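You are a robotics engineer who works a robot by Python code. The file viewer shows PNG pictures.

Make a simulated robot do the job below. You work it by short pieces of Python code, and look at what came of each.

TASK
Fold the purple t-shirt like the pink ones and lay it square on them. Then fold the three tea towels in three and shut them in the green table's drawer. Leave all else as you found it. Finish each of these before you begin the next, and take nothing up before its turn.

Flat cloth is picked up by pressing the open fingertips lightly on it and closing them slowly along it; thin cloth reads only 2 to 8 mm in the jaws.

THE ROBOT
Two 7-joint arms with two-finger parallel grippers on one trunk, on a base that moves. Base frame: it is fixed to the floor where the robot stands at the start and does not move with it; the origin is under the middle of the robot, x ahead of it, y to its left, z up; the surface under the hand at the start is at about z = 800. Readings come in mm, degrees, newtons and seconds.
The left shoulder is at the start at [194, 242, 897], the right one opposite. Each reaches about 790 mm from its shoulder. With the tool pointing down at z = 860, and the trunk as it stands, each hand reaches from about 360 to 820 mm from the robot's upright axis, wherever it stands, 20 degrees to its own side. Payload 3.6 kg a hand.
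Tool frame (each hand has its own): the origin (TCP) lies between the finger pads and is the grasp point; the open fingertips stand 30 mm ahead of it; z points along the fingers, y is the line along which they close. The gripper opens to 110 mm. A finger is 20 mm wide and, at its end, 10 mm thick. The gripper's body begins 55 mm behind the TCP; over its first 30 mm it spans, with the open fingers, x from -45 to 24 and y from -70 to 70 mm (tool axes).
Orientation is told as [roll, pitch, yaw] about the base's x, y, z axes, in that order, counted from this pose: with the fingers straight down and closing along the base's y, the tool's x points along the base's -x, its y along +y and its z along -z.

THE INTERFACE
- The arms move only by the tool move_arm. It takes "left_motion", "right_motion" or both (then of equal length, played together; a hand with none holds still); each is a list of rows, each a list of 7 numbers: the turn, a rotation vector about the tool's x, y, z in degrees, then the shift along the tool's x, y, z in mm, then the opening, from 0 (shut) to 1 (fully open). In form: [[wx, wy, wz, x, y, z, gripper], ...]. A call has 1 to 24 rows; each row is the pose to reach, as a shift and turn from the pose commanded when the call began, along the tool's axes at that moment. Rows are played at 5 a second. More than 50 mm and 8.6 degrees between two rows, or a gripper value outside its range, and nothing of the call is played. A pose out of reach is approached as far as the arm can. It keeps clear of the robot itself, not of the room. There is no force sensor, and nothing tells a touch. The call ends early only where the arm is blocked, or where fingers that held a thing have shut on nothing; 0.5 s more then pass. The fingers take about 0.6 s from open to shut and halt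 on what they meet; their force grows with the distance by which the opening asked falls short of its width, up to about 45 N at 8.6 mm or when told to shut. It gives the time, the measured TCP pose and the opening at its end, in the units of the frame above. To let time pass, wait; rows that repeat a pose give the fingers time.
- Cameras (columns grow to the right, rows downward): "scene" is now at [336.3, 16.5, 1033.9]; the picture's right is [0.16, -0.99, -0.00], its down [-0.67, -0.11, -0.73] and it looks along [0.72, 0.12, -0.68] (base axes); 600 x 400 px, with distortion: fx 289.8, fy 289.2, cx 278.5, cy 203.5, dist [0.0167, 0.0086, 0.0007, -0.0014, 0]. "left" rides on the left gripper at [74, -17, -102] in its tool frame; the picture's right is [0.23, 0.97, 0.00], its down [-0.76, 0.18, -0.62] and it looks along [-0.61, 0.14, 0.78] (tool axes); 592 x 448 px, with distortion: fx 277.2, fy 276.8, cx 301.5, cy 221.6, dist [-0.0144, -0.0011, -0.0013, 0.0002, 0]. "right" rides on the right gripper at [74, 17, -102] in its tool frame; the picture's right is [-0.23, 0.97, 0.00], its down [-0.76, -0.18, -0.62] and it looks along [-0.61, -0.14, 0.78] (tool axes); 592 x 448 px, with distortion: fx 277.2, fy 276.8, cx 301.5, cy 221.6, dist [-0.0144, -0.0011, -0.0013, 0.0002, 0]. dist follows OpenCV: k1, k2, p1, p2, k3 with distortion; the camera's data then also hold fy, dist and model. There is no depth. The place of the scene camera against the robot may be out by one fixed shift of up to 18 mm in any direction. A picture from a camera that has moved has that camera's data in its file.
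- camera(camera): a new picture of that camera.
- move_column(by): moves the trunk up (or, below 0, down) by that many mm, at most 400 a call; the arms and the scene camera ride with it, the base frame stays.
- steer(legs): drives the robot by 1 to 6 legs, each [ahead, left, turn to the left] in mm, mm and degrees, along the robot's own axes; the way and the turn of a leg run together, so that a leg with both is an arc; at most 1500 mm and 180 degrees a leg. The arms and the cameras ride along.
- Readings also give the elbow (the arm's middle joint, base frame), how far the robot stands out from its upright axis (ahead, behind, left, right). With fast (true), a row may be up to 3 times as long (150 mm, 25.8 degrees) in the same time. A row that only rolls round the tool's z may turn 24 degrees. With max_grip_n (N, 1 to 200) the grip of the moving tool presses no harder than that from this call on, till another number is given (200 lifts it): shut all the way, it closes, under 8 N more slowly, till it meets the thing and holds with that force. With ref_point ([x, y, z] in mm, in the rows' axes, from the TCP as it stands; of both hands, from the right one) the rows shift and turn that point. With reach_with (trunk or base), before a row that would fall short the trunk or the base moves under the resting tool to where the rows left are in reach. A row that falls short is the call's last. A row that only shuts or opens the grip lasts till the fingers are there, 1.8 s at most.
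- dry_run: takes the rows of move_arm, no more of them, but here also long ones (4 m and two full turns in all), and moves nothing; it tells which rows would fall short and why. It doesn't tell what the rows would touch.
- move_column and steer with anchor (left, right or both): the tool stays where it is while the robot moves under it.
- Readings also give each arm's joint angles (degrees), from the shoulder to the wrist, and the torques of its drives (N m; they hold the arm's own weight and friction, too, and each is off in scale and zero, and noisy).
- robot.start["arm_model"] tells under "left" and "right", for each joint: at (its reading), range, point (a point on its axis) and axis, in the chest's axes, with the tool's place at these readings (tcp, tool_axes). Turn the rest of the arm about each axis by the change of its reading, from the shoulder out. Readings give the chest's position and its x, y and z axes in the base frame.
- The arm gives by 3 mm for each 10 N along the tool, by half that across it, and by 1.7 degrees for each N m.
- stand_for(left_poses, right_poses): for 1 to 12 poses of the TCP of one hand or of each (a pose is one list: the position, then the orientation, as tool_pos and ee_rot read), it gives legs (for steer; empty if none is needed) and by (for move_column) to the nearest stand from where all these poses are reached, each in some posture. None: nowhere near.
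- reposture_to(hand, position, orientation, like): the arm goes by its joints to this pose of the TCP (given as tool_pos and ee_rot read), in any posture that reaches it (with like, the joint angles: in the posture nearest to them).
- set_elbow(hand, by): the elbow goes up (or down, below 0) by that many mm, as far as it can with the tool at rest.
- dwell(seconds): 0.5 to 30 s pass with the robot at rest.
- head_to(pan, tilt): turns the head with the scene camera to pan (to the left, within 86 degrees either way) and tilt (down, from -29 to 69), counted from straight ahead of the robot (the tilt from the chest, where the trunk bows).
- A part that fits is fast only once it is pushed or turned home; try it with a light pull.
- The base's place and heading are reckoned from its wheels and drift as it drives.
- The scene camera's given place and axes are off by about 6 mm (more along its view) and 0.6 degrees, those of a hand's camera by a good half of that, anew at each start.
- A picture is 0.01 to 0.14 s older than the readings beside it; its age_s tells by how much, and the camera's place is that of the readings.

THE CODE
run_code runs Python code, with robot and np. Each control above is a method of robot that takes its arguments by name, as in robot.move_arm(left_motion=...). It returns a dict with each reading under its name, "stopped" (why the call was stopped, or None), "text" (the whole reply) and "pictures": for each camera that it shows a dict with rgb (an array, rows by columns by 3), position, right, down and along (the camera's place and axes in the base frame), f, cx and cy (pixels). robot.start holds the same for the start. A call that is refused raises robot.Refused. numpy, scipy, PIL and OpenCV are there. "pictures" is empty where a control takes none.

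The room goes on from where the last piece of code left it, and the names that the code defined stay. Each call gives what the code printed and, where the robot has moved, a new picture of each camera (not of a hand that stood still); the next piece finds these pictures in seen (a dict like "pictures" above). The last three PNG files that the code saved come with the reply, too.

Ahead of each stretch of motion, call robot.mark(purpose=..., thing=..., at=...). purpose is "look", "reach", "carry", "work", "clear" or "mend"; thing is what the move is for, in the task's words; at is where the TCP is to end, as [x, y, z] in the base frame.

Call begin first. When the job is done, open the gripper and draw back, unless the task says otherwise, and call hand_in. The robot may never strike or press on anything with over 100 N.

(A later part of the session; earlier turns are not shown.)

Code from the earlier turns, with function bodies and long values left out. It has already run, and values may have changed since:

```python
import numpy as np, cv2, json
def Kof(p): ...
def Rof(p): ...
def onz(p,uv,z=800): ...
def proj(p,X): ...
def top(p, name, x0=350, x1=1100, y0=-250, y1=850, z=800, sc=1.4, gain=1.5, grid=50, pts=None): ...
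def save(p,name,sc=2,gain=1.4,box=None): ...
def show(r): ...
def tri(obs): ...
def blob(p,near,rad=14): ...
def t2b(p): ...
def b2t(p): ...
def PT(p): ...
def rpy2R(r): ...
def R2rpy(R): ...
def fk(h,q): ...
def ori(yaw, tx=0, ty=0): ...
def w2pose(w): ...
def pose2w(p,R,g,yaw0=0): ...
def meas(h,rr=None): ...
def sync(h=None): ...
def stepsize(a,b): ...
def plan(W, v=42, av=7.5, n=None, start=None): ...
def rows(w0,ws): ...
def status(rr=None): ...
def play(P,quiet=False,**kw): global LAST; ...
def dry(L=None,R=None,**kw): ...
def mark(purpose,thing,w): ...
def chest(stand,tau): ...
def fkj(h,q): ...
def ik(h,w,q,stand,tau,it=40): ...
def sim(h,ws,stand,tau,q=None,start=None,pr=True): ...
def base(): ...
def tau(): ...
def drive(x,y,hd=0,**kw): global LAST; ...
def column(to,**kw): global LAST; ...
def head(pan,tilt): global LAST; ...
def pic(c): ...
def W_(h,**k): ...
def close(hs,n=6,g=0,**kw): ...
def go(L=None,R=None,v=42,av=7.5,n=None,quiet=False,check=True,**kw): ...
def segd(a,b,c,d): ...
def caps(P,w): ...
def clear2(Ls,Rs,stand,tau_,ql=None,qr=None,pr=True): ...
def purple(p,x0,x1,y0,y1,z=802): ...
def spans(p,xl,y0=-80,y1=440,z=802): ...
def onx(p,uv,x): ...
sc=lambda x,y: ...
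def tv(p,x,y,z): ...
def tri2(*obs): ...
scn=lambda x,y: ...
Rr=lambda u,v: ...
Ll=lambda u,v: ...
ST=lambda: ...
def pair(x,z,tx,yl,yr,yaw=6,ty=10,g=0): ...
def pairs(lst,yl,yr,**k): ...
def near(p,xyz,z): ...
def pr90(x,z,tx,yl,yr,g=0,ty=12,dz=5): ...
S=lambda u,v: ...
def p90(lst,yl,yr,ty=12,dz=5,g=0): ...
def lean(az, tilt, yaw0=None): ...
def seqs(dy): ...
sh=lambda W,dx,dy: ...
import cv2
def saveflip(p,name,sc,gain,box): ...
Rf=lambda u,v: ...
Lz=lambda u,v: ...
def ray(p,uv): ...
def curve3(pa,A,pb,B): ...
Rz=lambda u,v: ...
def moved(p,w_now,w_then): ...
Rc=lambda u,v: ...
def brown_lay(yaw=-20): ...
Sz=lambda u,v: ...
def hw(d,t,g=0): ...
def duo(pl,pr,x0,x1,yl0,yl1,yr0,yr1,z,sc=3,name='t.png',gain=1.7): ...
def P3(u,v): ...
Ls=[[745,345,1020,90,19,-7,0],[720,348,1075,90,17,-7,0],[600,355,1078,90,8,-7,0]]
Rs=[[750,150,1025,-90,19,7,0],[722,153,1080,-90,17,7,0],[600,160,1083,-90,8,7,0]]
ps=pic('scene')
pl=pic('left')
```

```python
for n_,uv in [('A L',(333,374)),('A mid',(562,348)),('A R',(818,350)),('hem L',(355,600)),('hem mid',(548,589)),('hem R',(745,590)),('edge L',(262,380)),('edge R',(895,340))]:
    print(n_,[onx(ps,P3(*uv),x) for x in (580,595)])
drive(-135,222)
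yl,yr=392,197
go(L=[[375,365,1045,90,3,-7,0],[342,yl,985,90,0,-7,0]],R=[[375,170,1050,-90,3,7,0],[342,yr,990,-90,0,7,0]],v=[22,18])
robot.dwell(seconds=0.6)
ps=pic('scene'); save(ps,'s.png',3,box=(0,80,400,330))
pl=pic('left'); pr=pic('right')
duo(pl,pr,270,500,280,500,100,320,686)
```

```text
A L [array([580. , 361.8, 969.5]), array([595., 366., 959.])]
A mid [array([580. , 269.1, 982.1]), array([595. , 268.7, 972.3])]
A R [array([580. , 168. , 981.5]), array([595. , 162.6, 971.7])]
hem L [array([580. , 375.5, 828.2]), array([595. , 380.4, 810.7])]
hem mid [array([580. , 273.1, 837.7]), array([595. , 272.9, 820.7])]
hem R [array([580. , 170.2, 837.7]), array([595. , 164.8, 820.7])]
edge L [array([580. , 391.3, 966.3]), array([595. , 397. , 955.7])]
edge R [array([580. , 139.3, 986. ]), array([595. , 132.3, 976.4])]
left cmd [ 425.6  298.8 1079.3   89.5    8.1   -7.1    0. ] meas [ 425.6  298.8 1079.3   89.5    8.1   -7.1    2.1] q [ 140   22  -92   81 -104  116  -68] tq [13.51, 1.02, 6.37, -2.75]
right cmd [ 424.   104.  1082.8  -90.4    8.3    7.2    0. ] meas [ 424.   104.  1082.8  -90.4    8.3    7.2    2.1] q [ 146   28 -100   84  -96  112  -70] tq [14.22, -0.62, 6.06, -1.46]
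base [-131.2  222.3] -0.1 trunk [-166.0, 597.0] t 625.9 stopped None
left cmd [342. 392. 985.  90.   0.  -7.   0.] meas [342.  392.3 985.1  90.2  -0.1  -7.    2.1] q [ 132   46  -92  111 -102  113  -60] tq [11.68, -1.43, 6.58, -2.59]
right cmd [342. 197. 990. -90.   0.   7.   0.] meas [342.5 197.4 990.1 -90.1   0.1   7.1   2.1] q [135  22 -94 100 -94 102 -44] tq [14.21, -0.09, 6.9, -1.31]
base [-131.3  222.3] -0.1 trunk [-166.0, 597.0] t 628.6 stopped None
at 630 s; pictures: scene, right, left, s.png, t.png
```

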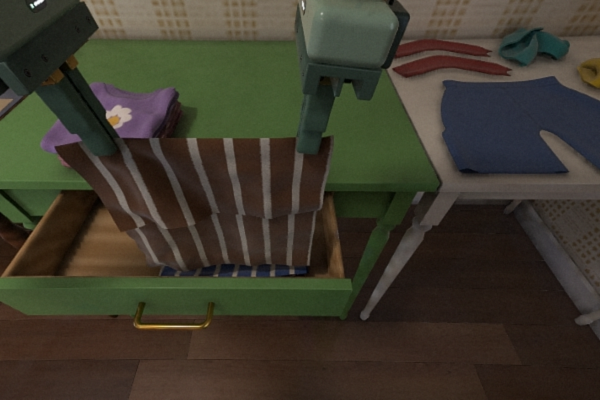

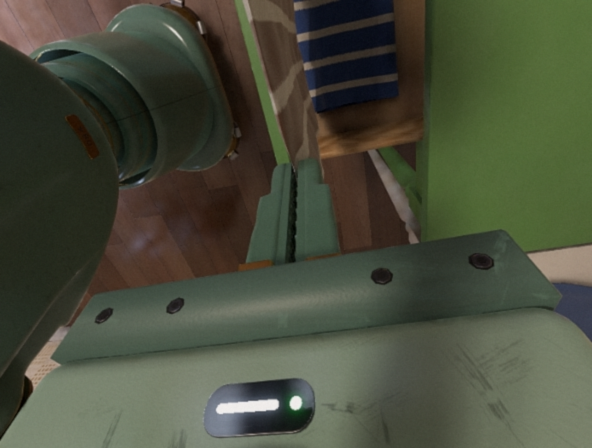

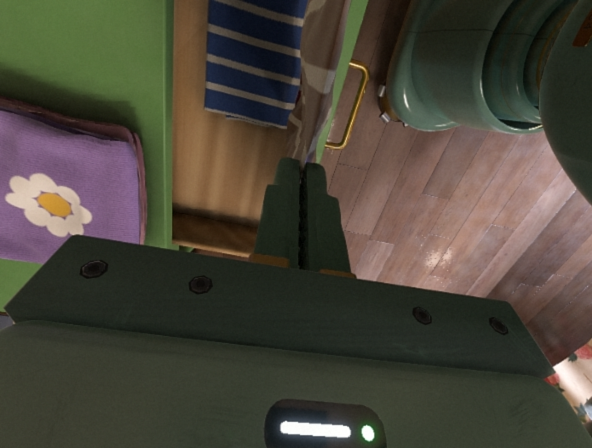

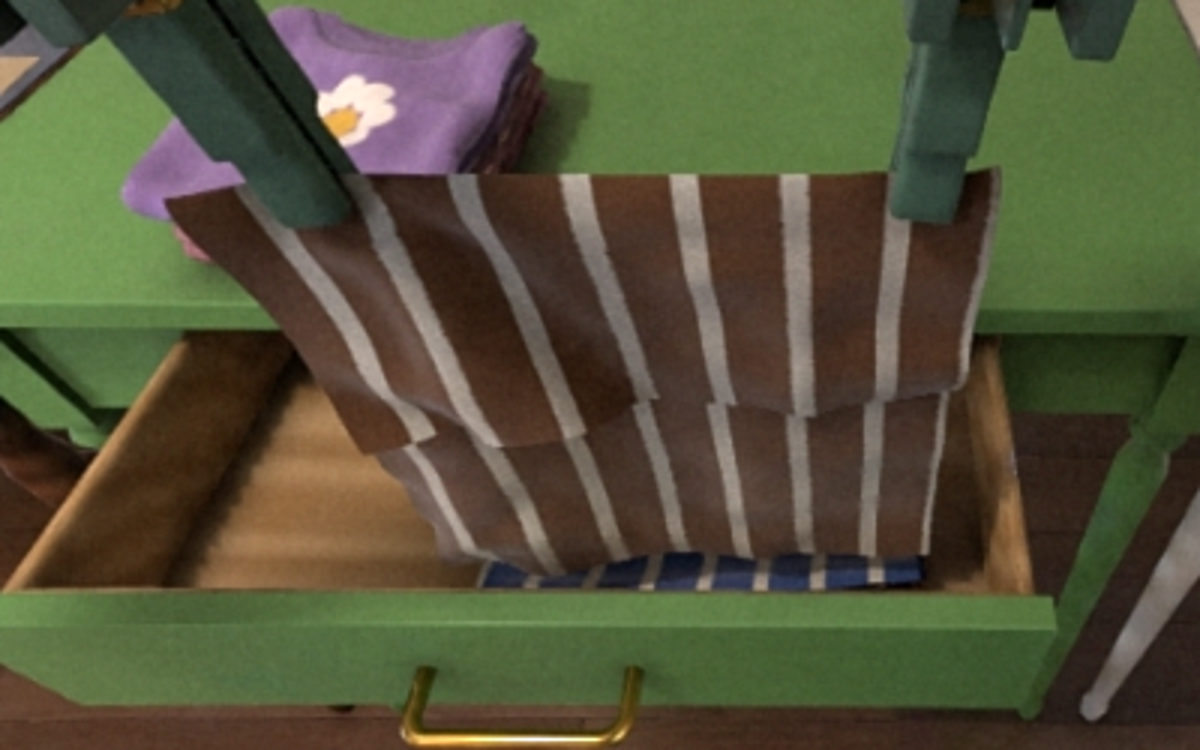

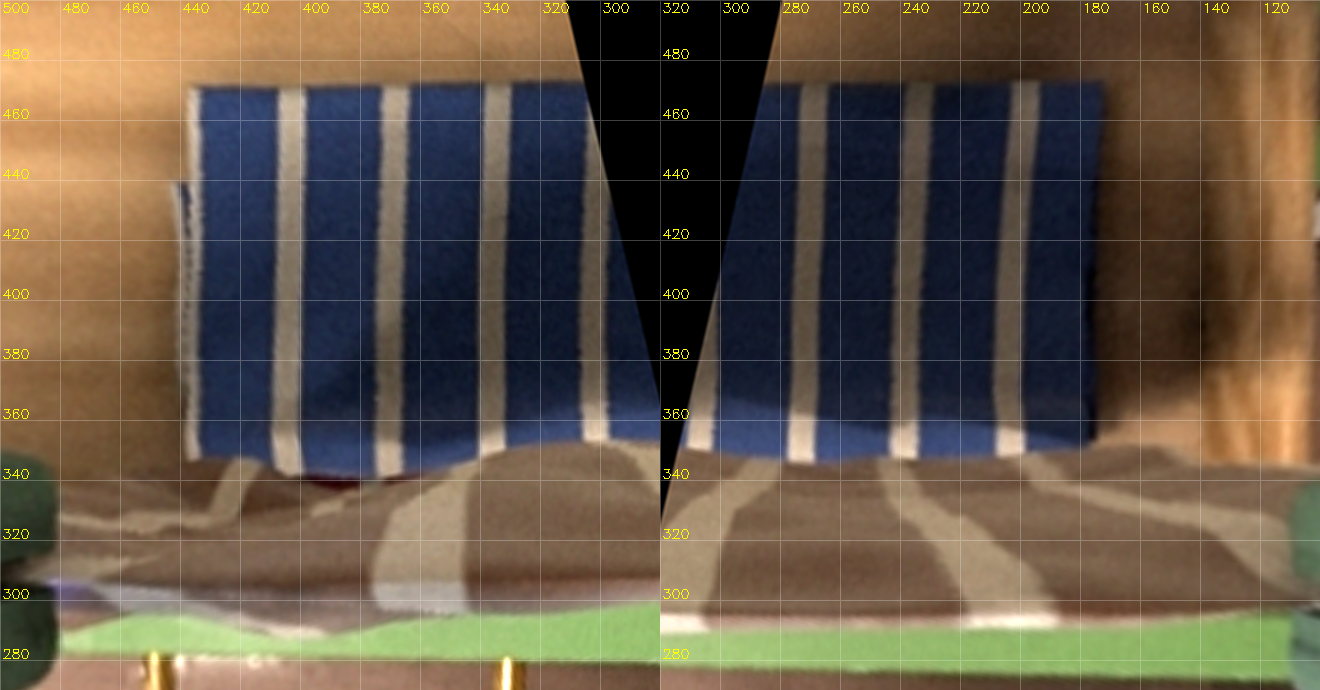

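```python
yl,yr=395,200
mark('work','brown tea towel (fold its bottom third under in the drawer)',[460,yl,812,90,24,-7,0])
Ls=[[335,yl,956,90,0,-7,0],[342,yl,938,90,3,-7,0],[388,yl,907,90,11,-7,0]]
Rs=[[333,yr,959,-90,0,7,0],[340,yr,941,-90,3,7,0],[387,yr,910,-90,11,7,0]]
go(L=Ls,R=Rs,v=[15,12,14])
ps=pic('scene'); save(ps,'s.png',3,box=(0,100,400,330))
pl=pic('left'); pr=pic('right')
duo(pl,pr,270,500,280,500,100,320,688)
```

```text
left cmd [388. 395. 907.  90.  11.  -7.   0.] meas [388.2 395.3 906.6  90.   10.8  -6.8   2.1] q [ 123   48  -95  116 -115   98  -51] tq [12.52, -0.05, 7.5, -1.34]
right cmd [387. 200. 910. -90.  11.   7.   0.] meas [387.  200.4 909.3 -89.9  10.7   7.    2.1] q [ 128   21 -100  105 -108   89  -33] tq [15.82, 0.7, 7.18, -0.46]
base [-131.3  222.3] -0.1 trunk [-166.0, 597.0] t 631.9 stopped None
at 633 s; pictures: scene, right, left, s.png, t.png
```

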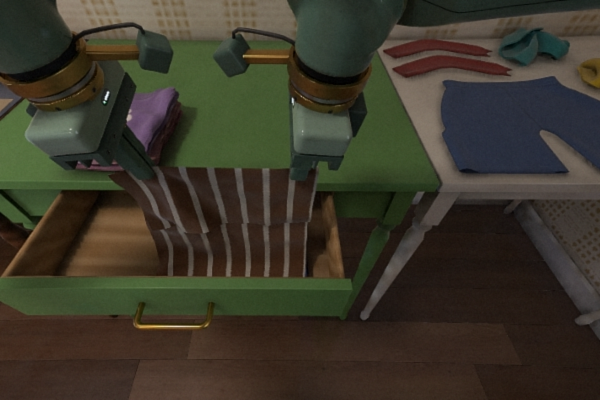

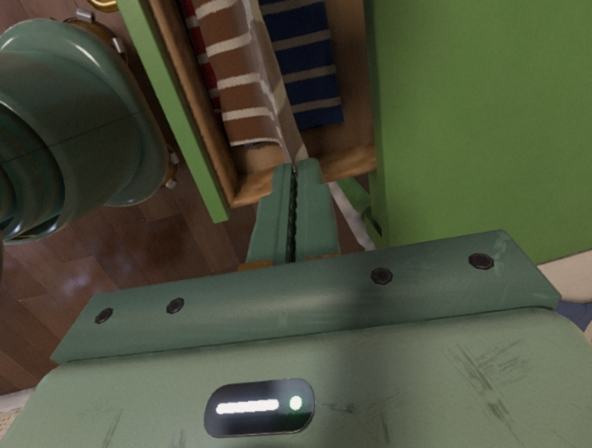

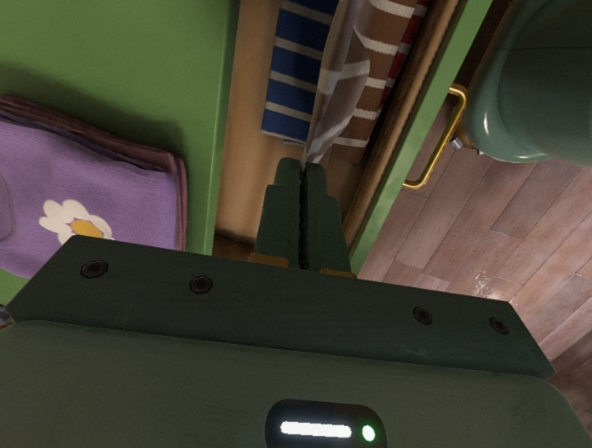

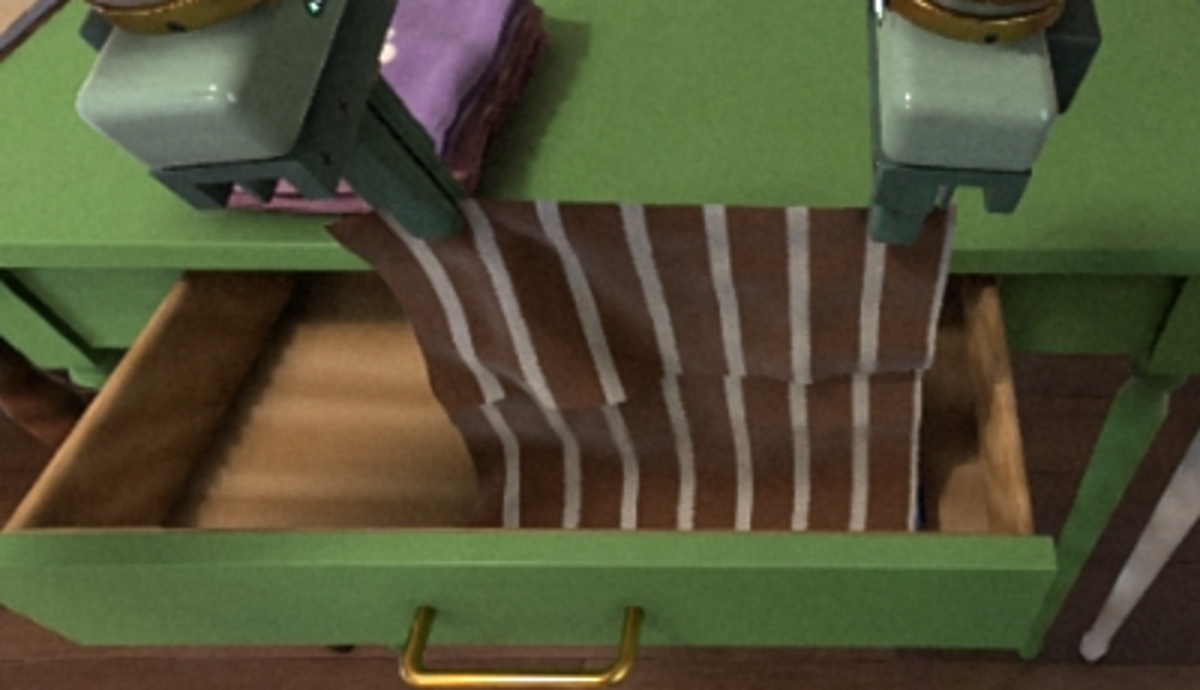

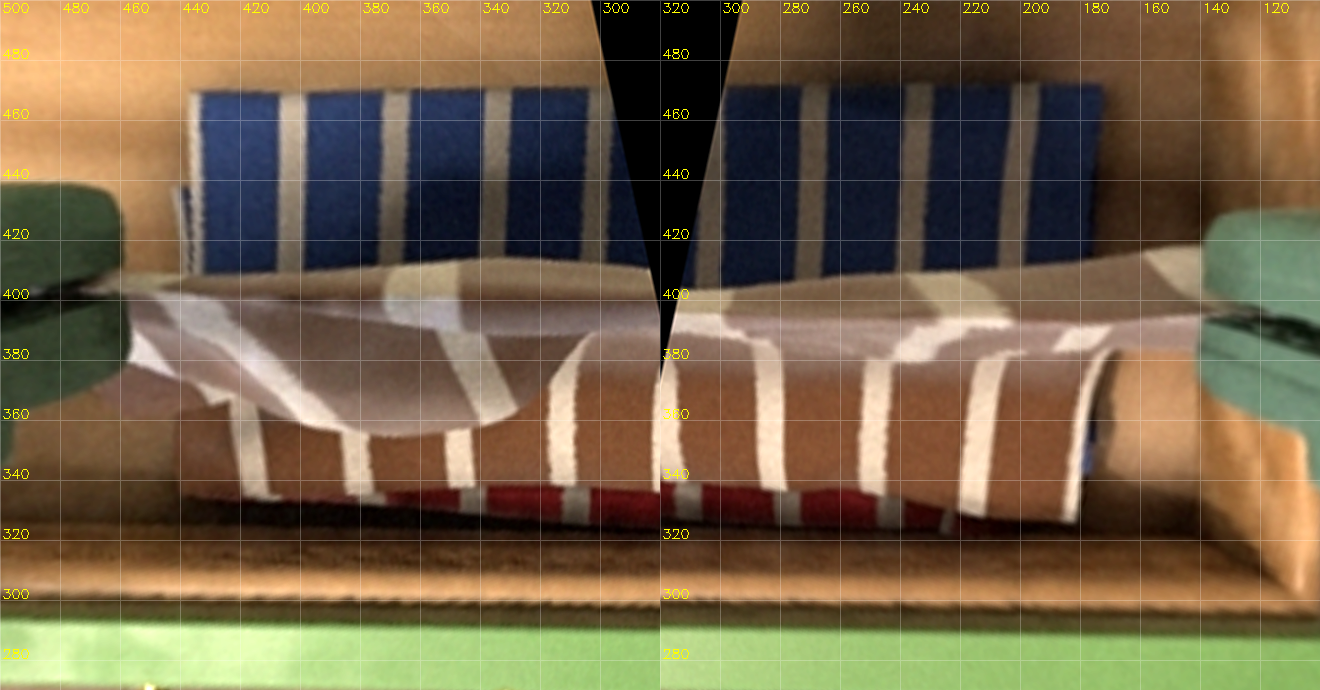

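```python
Lp=[(428,862,19),(462,814,24),(458,798,25),(428,778,21),(397,750,17),(374,724,15)]
Ls=[[x,yl,z,90,t,-7,0] for x,z,t in Lp]; Rs=[[x-1,yr-1,z+4,-90,t,7,0] for x,z,t in Lp]
go(L=Ls,R=Rs,v=[18,16,10,14,14,12])
ps=pic('scene'); save(ps,'s.png',3,box=(0,130,400,330))
pl=pic('left'); pr=pic('right')
duo(pl,pr,290,520,280,500,100,320,696)
```

```text
left cmd [374. 395. 724.  90.  15.  -7.   0.] meas [373.5 394.9 723.4  90.1  14.9  -7.    2.1] q [ 100   49 -104  121 -140   77  -33] tq [12.05, 1.39, 6.99, 1.34]
right cmd [373. 199. 728. -90.  15.   7.   0.] meas [373.1 199.4 727.6 -90.   15.    6.9   2.1] q [ 108   19 -112  110 -134   75  -13] tq [15.14, -0.45, 6.73, 1.79]
base [-131.3  222.3] -0.1 trunk [-166.0, 597.0] t 637.7 stopped None
at 638 s; pictures: scene, right, left, s.png, t.png
```

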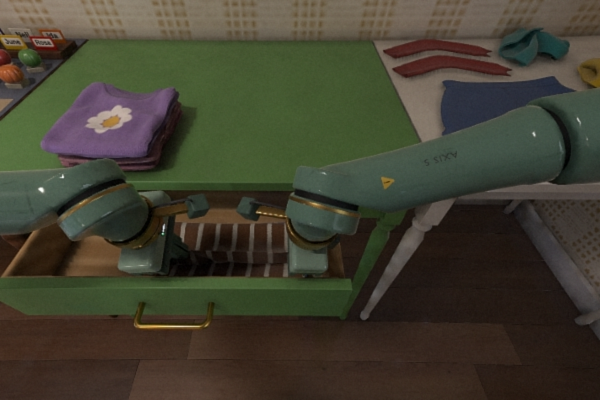

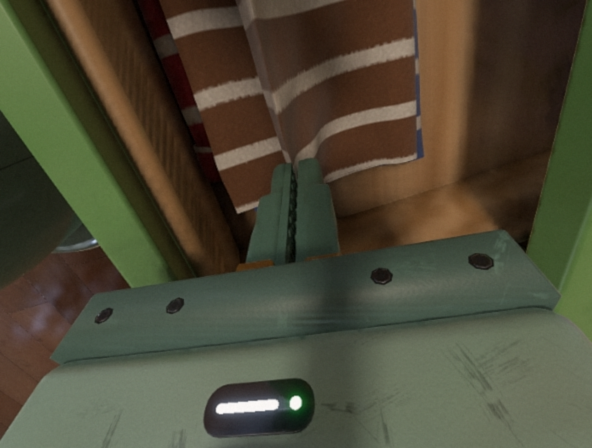

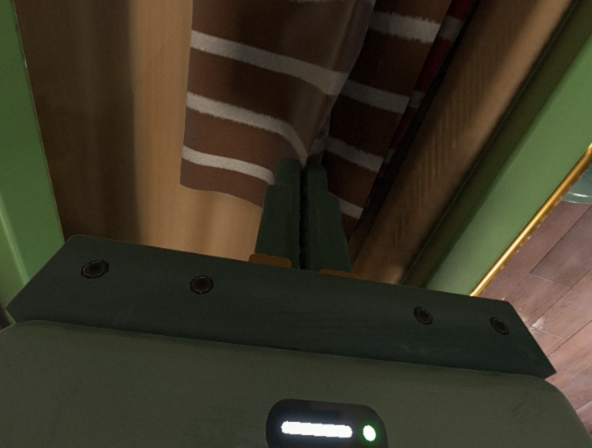

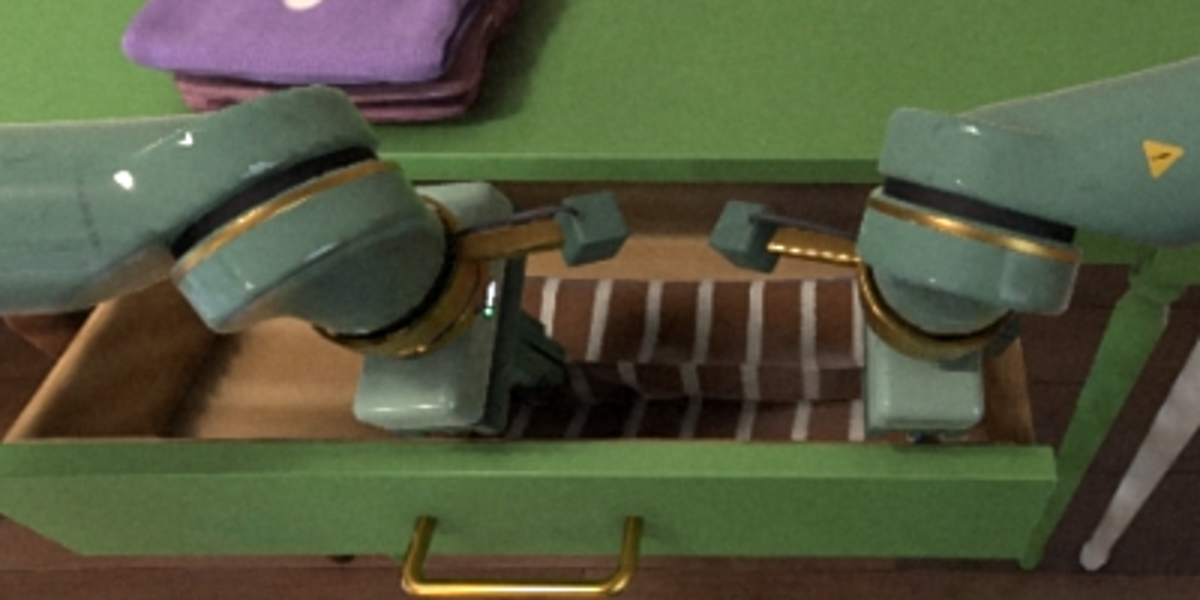

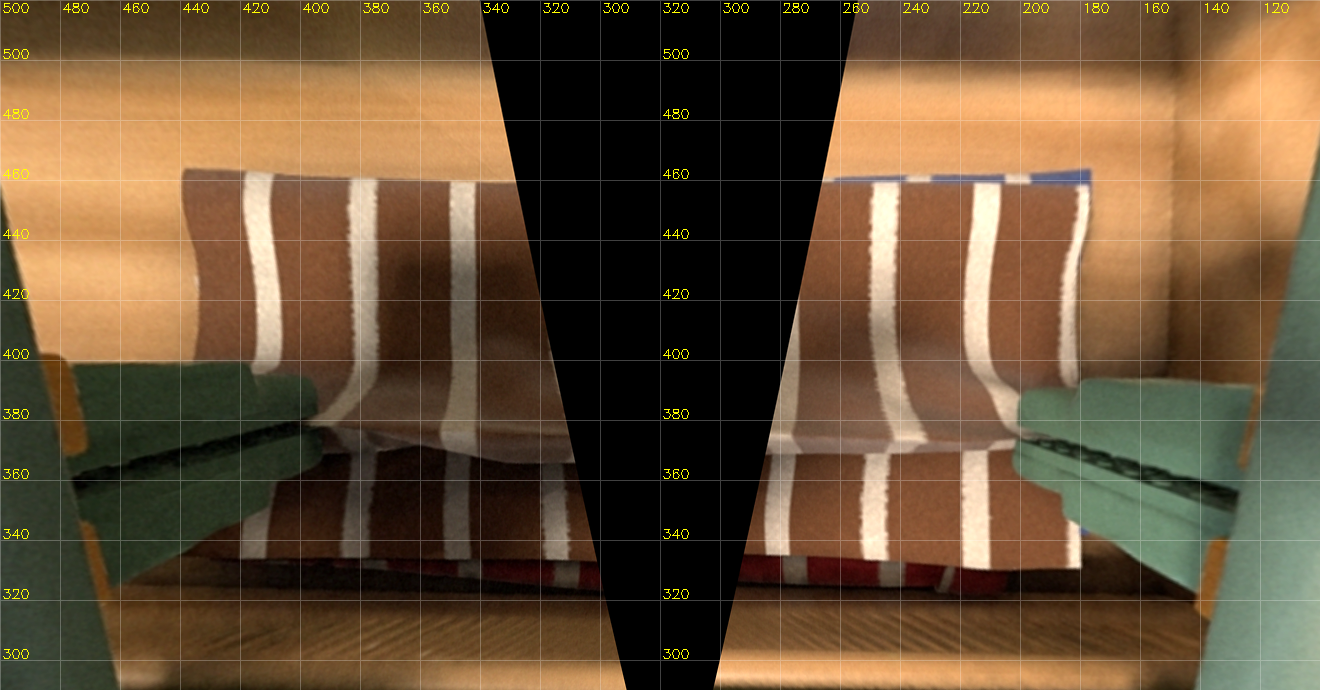

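```python
go(L=[[366,yl,721,90,17,-7,0],[365,yl,722,90,17,-7,14]],R=[[365,yr-1,725,-90,17,7,0],[364,yr-1,726,-90,17,7,14]],n=[2,2],quiet=True)
mark('clear','brown tea towel',[375,yl,830,90,9,-7,24])
go(L=[[362,yl,750,90,13,-7,17],[368,yl,825,90,9,-7,24]],R=[[361,yr-1,755,-90,13,7,17],[368,yr-1,830,-90,9,7,24]],v=[15,30])
ps=pic('scene'); save(ps,'s.png',3,box=(0,130,400,330))
pl=pic('left'); pr=pic('right')
duo(pl,pr,300,500,270,480,130,340,696)
```

```text
left cmd [368. 395. 825.  90.   9.  -7.  24.] meas [367.8 395.2 825.   90.3   9.1  -7.   23.9] q [ 113   50  -98  122 -122   90  -44] tq [11.79, -0.46, 7.08, -0.06]
right cmd [368. 199. 830. -90.   9.   7.  24.] meas [368.7 199.3 830.3 -90.3   9.1   7.   24.3] q [ 119   22 -104  110 -116   84  -25] tq [15.56, -0.57, 6.87, 0.63]
base [-131.3  222.3] -0.1 trunk [-166.0, 597.0] t 640.7 stopped None
at 641 s; pictures: scene, right, left, s.png, t.png
```

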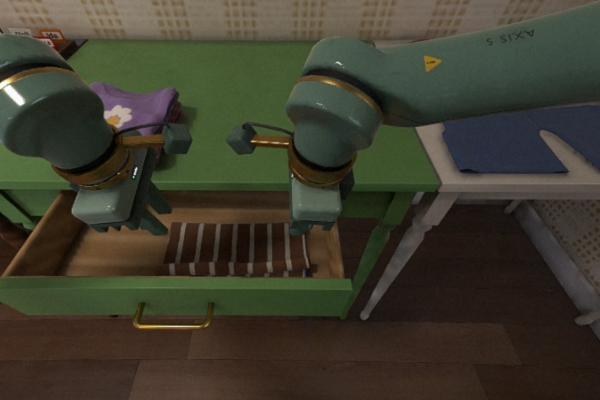

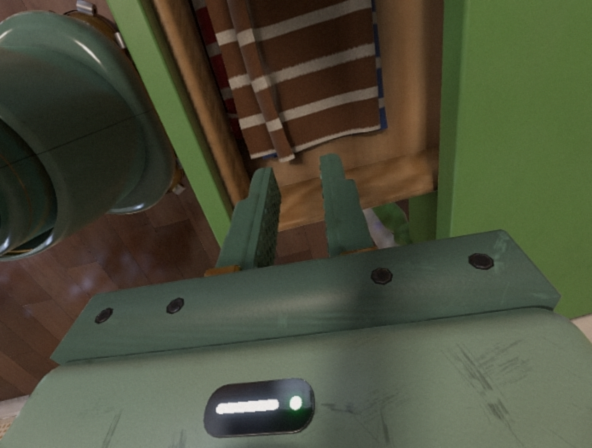

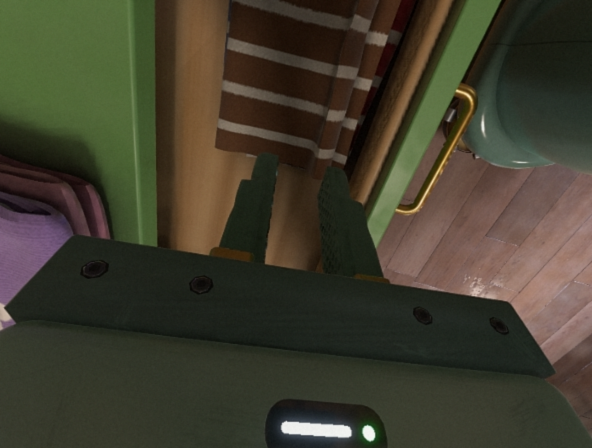

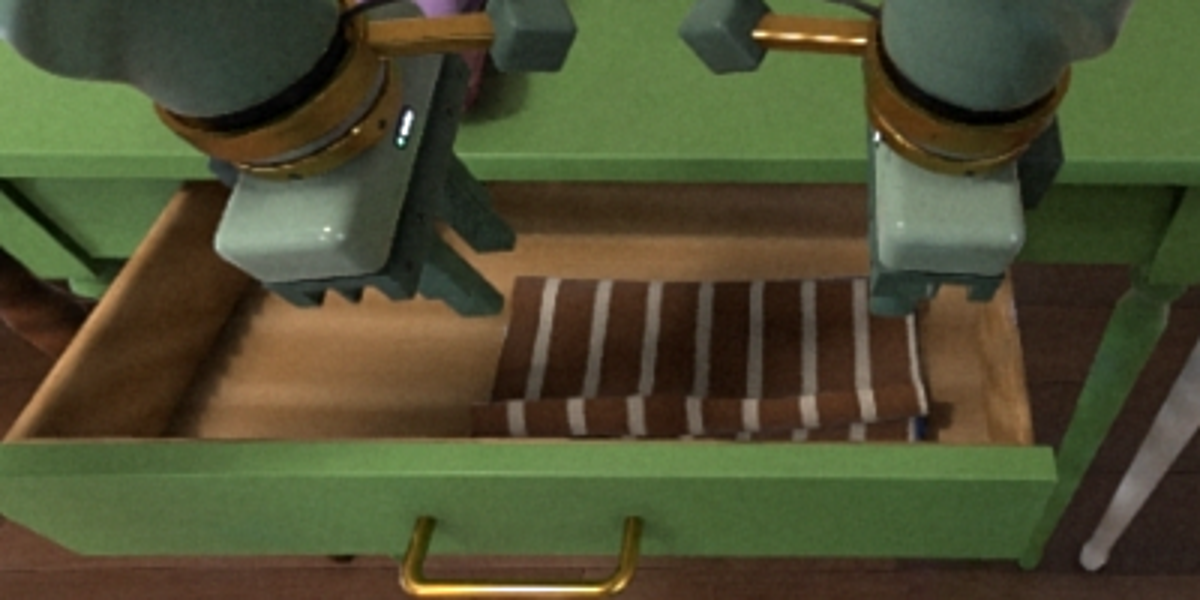

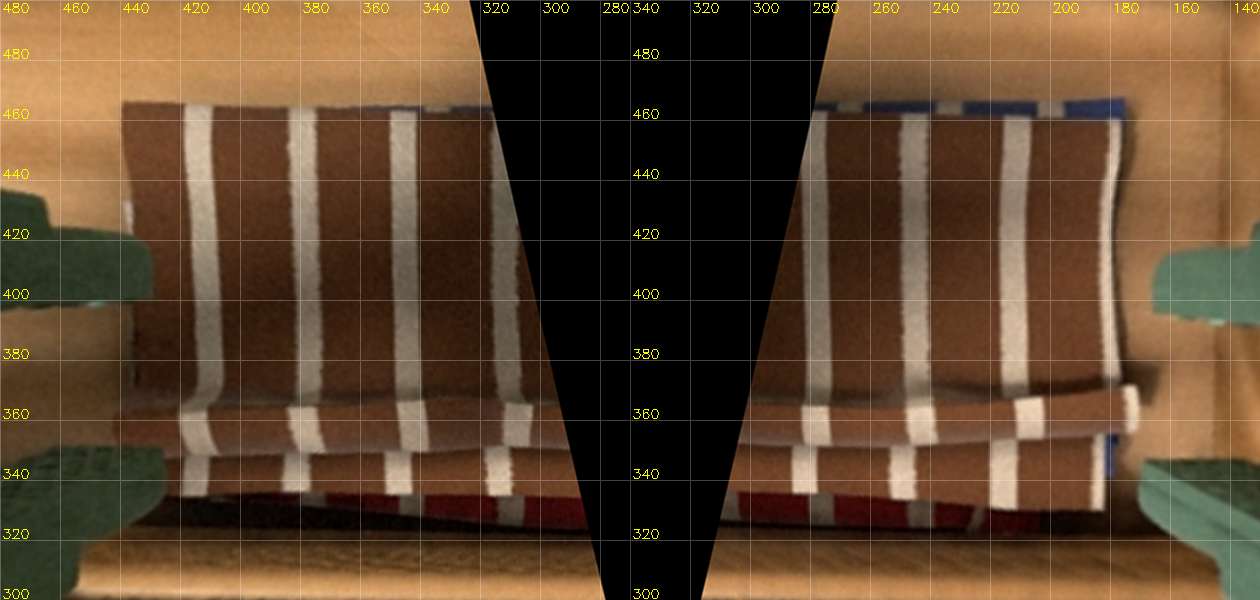

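```python
def stripes(p,x,y0,y1,z):
    ys=np.arange(y0,y1,0.25); acc=0
    for dx in (-3,0,3):
        uv=proj(p,np.c_[np.full(len(ys),x+dx),ys,np.full(len(ys),z)]).astype(np.float32)
        acc=acc+cv2.remap(np.asarray(p['rgb']).astype(np.float32)[:,:,2],uv[:,0][None],uv[:,1][None],cv2.INTER_LINEAR)[0]
    from scipy.ndimage import label, center_of_mass
    th=(np.percentile(acc,20)+np.percentile(acc,92))/2; lab,n=label(acc>th)
    return [round(float(ys[lab==i].mean()),1) for i in range(1,n+1) if (lab==i).sum()>16]
for x in (385,410,440):
    print(x,'L',stripes(pl,x,300,428,696),'R',stripes(pr,x,195,290,701),'S',stripes(ps,x-6,200,425,698))
print(pl['position'],pr['position'])
save(pl,'l.png',4,box=(200,0,430,200),gain=2); save(pr,'r.png',4,box=(190,0,420,200),gain=1.8)
```

```text
385 L [311.1, 344.4, 377.0, 410.2] R [212.0, 244.8, 277.2] S [207.1, 241.0, 275.4, 308.6, 342.8, 377.0, 412.0]
410 L [312.0, 345.1, 377.8, 411.5] R [212.5, 245.2, 277.9] S [207.6, 241.8, 276.1, 310.5, 344.2, 378.8, 413.8]
440 L [345.6, 379.0, 413.5] R [211.9, 245.5, 278.8] S [208.0, 242.8, 277.8, 311.9, 346.2, 380.9, 416.2]
[363.6 338.4 965.5] [364.6 256.3 971.1]
at 641 s; pictures: l.png, r.png
```

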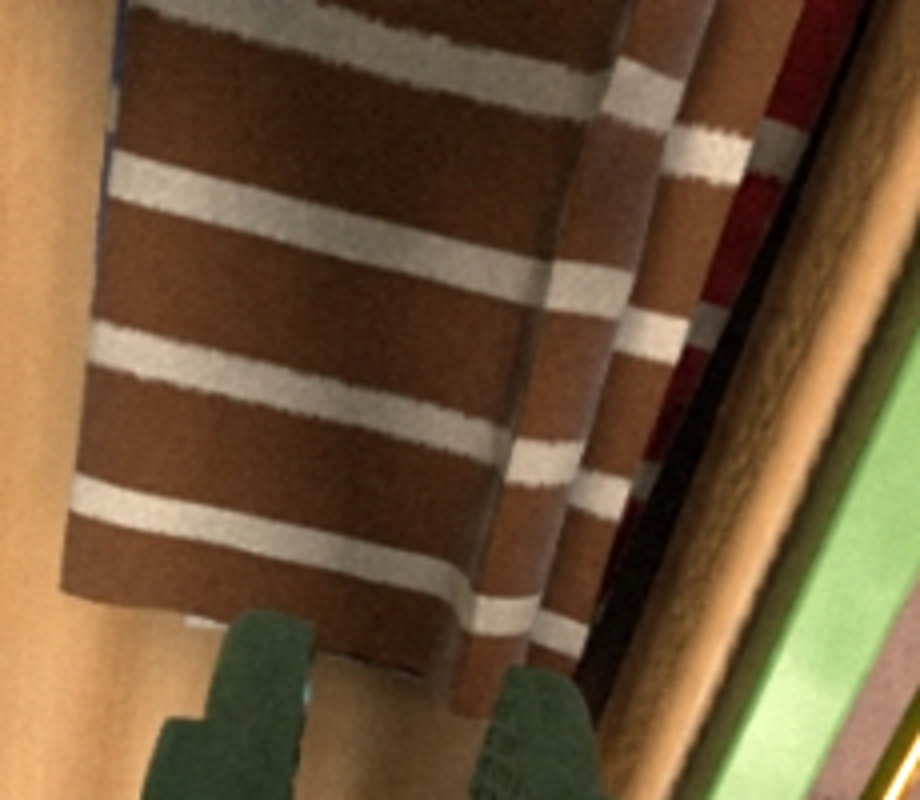

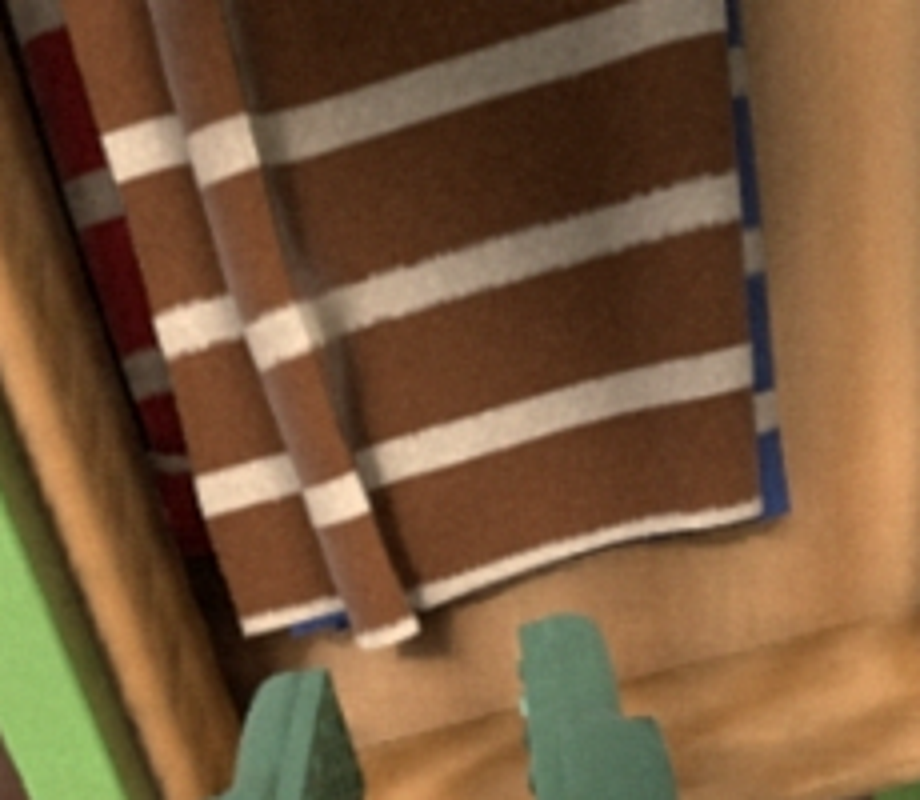

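```python
mark('work','brown tea towel (smooth its fold flat)',[345,yl,690,90,-6,-7,0])
Lp=[(388,735,0,0),(389,697,-5,0),(380,690,-6,0),(346,690,-6,0),(344,702,-6,0),(350,760,0,8),(345,825,9,23)]
Ls=[[x,yl-2,z,90,t,-7,g] for x,z,t,g in Lp]; Rs=[[x,yr+1,z+4,-90,t,7,g] for x,z,t,g in Lp]
go(L=Ls,R=Rs,v=[35,18,8,9,10,28,35])
ps=pic('scene'); save(ps,'s.png',3,box=(0,130,400,330))
pl=pic('left'); pr=pic('right')
duo(pl,pr,300,500,270,480,130,340,686)
```

```text
left cmd [345. 393. 825.  90.   9.  -7.  23.] meas [345.  393.7 824.7  90.2   9.2  -6.8  22.6] q [ 113   51  -98  127 -123   91  -40] tq [11.62, -0.35, 7.23, -0.23]
right cmd [345. 201. 829. -90.   9.   7.  23.] meas [345.  200.6 828.1 -89.9   9.1   6.7  23. ] q [ 120   22 -104  115 -116   83  -20] tq [14.97, -0.69, 7.08, 0.25]
base [-131.3  222.3] -0.1 trunk [-166.0, 597.0] t 645.0 stopped None
at 645 s; pictures: scene, right, left, s.png, t.png
```

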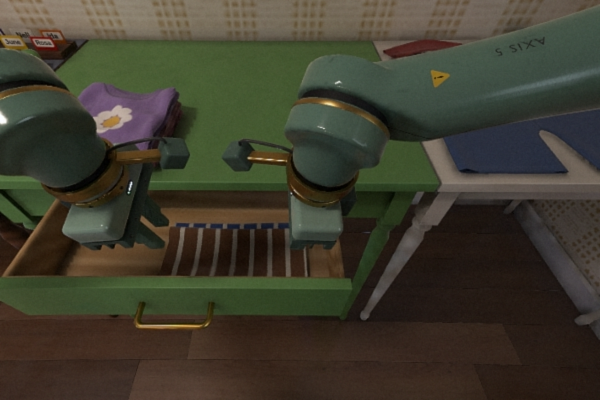

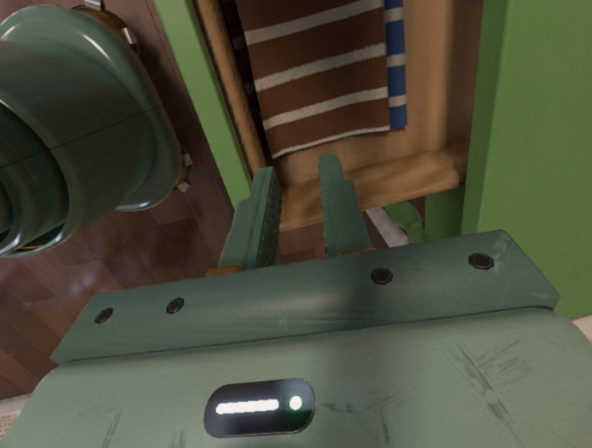

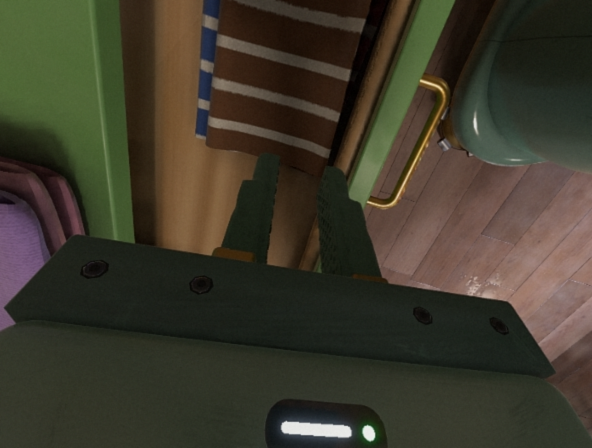

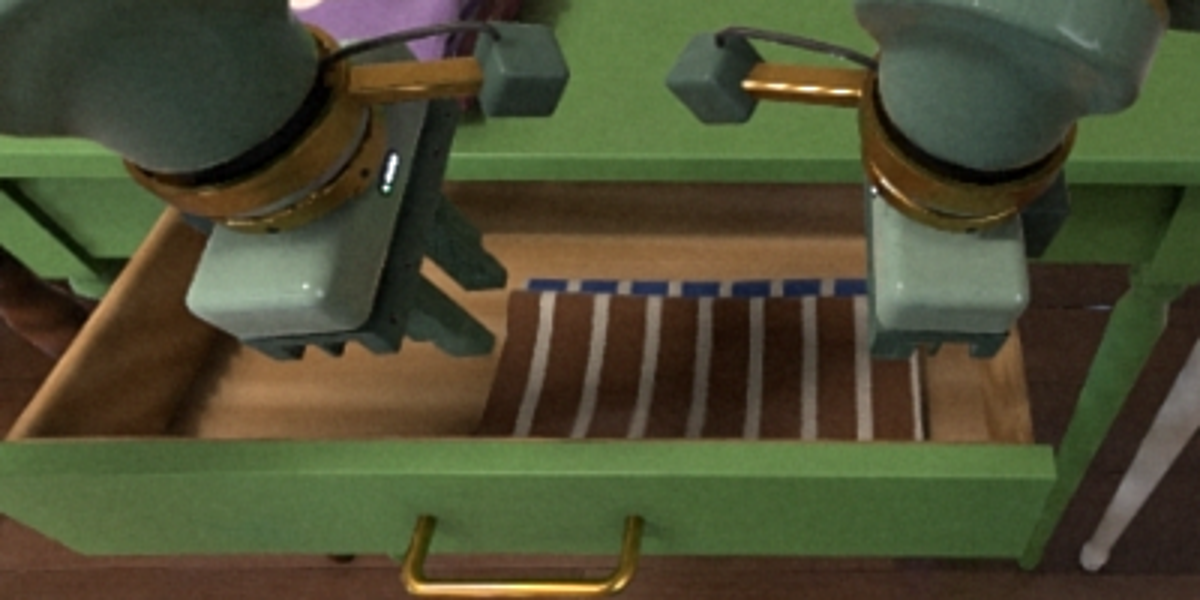

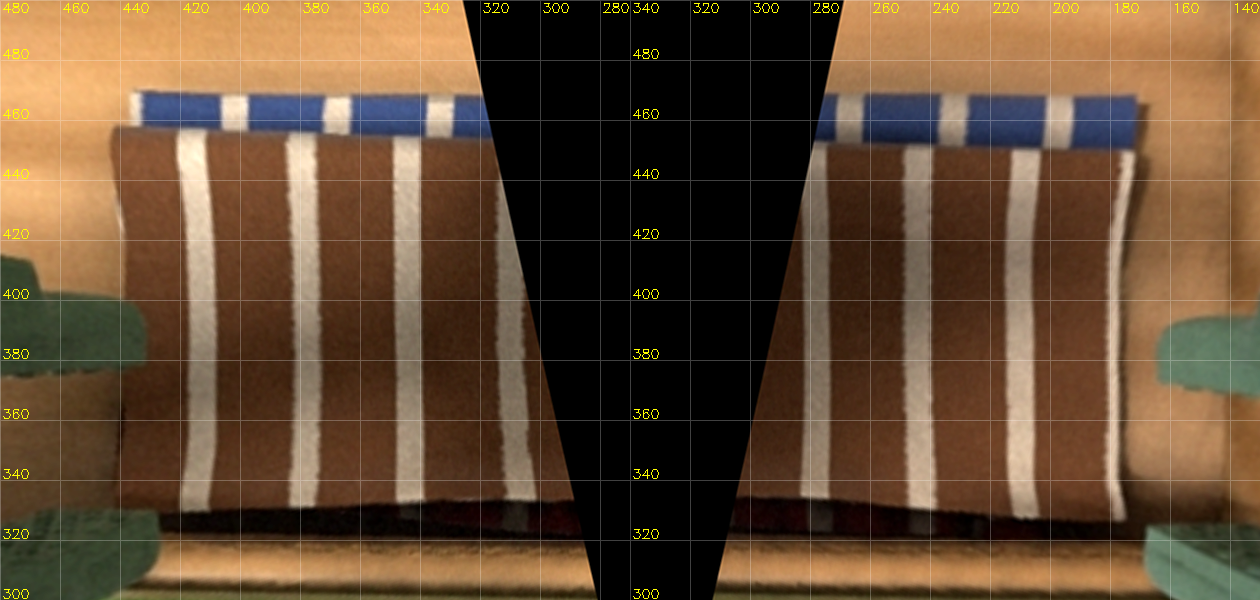

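```python
print('bar',[onz(pl,uv,709) for uv in [(440,105),(425,155),(410,192)]],'roots',[onz(pl,uv,709) for uv in [(422,79),(370,201)]])
print('table edge',[onz(pl,uv,797) for uv in [(92,10),(110,220)]])
mark('reach',"green table's drawer handle",hw(213,9,23))
go(L=[[285,386,815,90,9,-3,23],[249,383,760,90,9,0,23]],R=[[340,130,865,-90,6,7,50],[335,40,900,-90,3,7,80]],v=[40,35])
pl=pic('left'); save(pl,'l.png',3,box=(150,0,450,300))
```

```text
bar [array([255.4, 345. , 709. ]), array([248.4, 386.2, 709. ]), array([245.7, 422.9, 709. ])] roots [array([277.5, 331.1, 709. ]), array([278.1, 443.1, 709. ])]
table edge [array([478.9, 343.7, 797. ]), array([484.3, 481.7, 797. ])]
left cmd [249. 383. 760.  90.   9.   0.  23.] meas [248.5 383.3 759.9  90.    9.   -0.   22.6] q [ 108   45 -109  143 -142   96  -18] tq [10.81, 0.84, 5.91, 1.36]
right cmd [335.  40. 900. -90.   3.   7.  80.] meas [334.5  40.4 900.  -89.9   3.1   7.2  79.4] q [ 132   52 -105  122 -103   93  -50] tq [12.43, -2.64, 6.12, -0.61]
base [-131.3  222.4] -0.1 trunk [-166.0, 597.0] t 646.6 stopped None
at 647 s; pictures: scene, right, left, l.png
```

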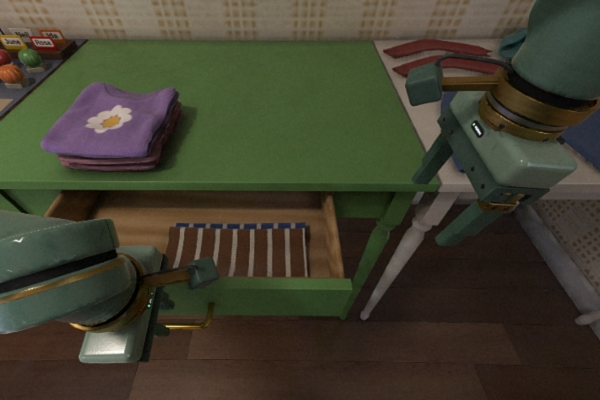

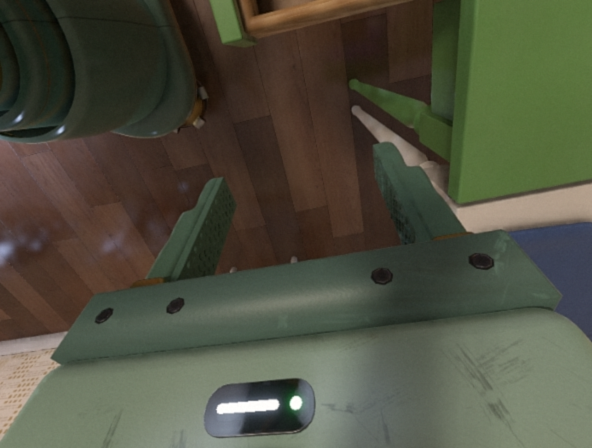

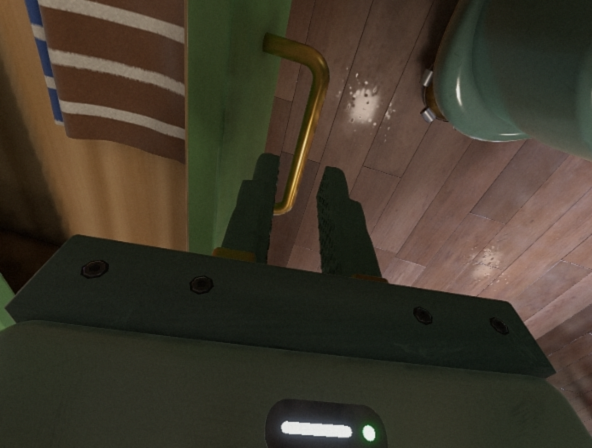

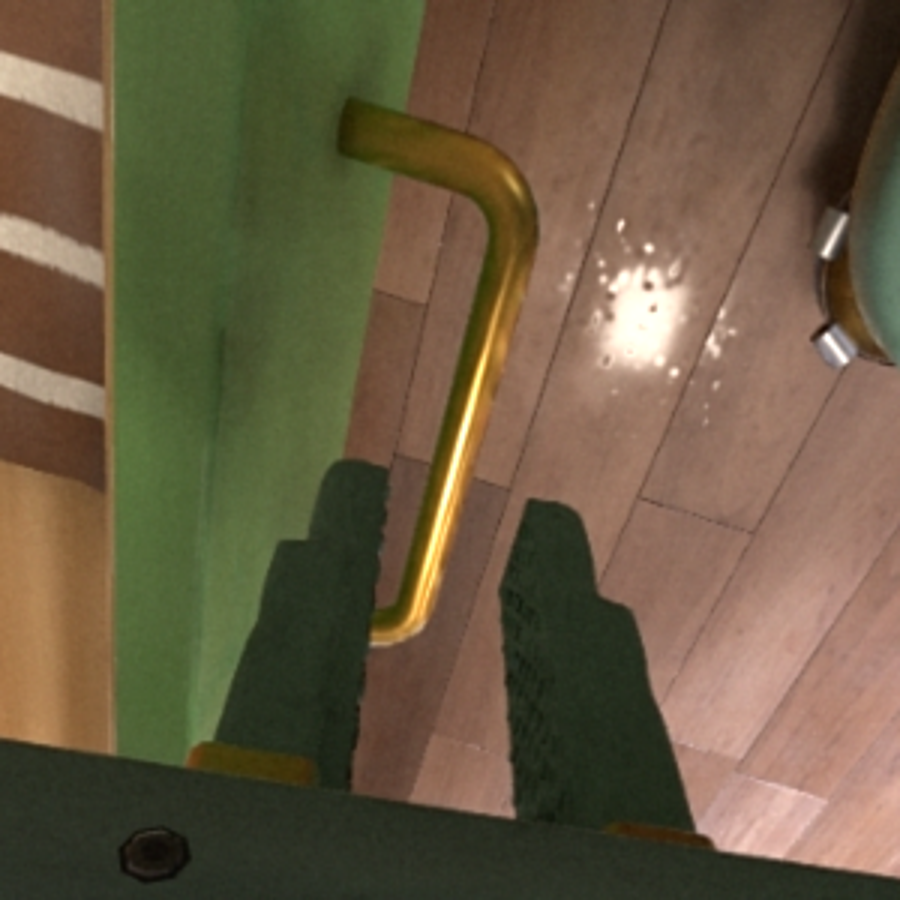

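```python
bars=[onz(pl,uv,709) for uv in [(316,100),(303,145),(290,195)]]; print(bars, 'root',onz(pl,(265,42),709))
xb=float(np.mean([b[0] for b in bars])); d0=466.5-xb; print('bar x',xb,'out by',d0)
def hw(d,t,g=0):
    a=np.radians(t); return [466.5-d+12*np.sin(a),383,708.7-12*np.cos(a),90,t,0,g]
go(L=[hw(d0,9,23)],v=22,quiet=True)
go(L=[hw(d0,9,12),hw(d0,9,0)],n=[1,2])
if meas('left')[6]>4:
    mark('work',"green table's drawer",hw(0,33))
    go(L=[hw(150,18),hw(55,33),hw(12,33)],v=[18,22,14])
ps=pic('scene'); save(ps,'s.png',3,box=(0,130,440,330))
```

```text
[array([254.5, 354.7, 709. ]), array([255.5, 385.3, 709. ]), array([255.9, 427.7, 709. ])] root [291.  332.1 709. ]
bar x 255.29976125047924 out by 211.20023874952076
left cmd [257.2 383.  696.8  90.    9.    0.    0. ] meas [256.  382.9 696.4  89.7   8.8   0.2   9.7] q [ 100   43 -114  136 -151   90  -17] tq [11.59, 1.8, 6.48, 1.74]
right cmd [335.  40. 900. -90.   3.   7.  80.] meas [334.6  40.3 899.7 -89.9   3.1   7.1  79.4] q [ 132   51 -105  122 -103   93  -50] tq [12.95, -2.34, 6.63, -0.13]
base [-131.3  222.3] -0.1 trunk [-166.0, 597.0] t 648.9 stopped None
left cmd [461.  383.  698.6  90.   33.    0.    0. ] meas [456.9 380.6 697.1  89.5  32.1  -0.5   9.7] q [ 112   31 -129  110 -156   64   -4] tq [17.86, 3.69, 7.27, -4.91]
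right cmd [335.  40. 900. -90.   3.   7.  80.] meas [334.8  39.6 900.1 -89.9   3.1   7.2  79.4] q [ 132   51 -105  122 -103   94  -50] tq [12.29, -2.17, 6.47, -0.32]
base [-131.3  222.3] -0.1 trunk [-166.0, 597.0] t 651.9 stopped None
at 652 s; pictures: scene, left, s.png
```

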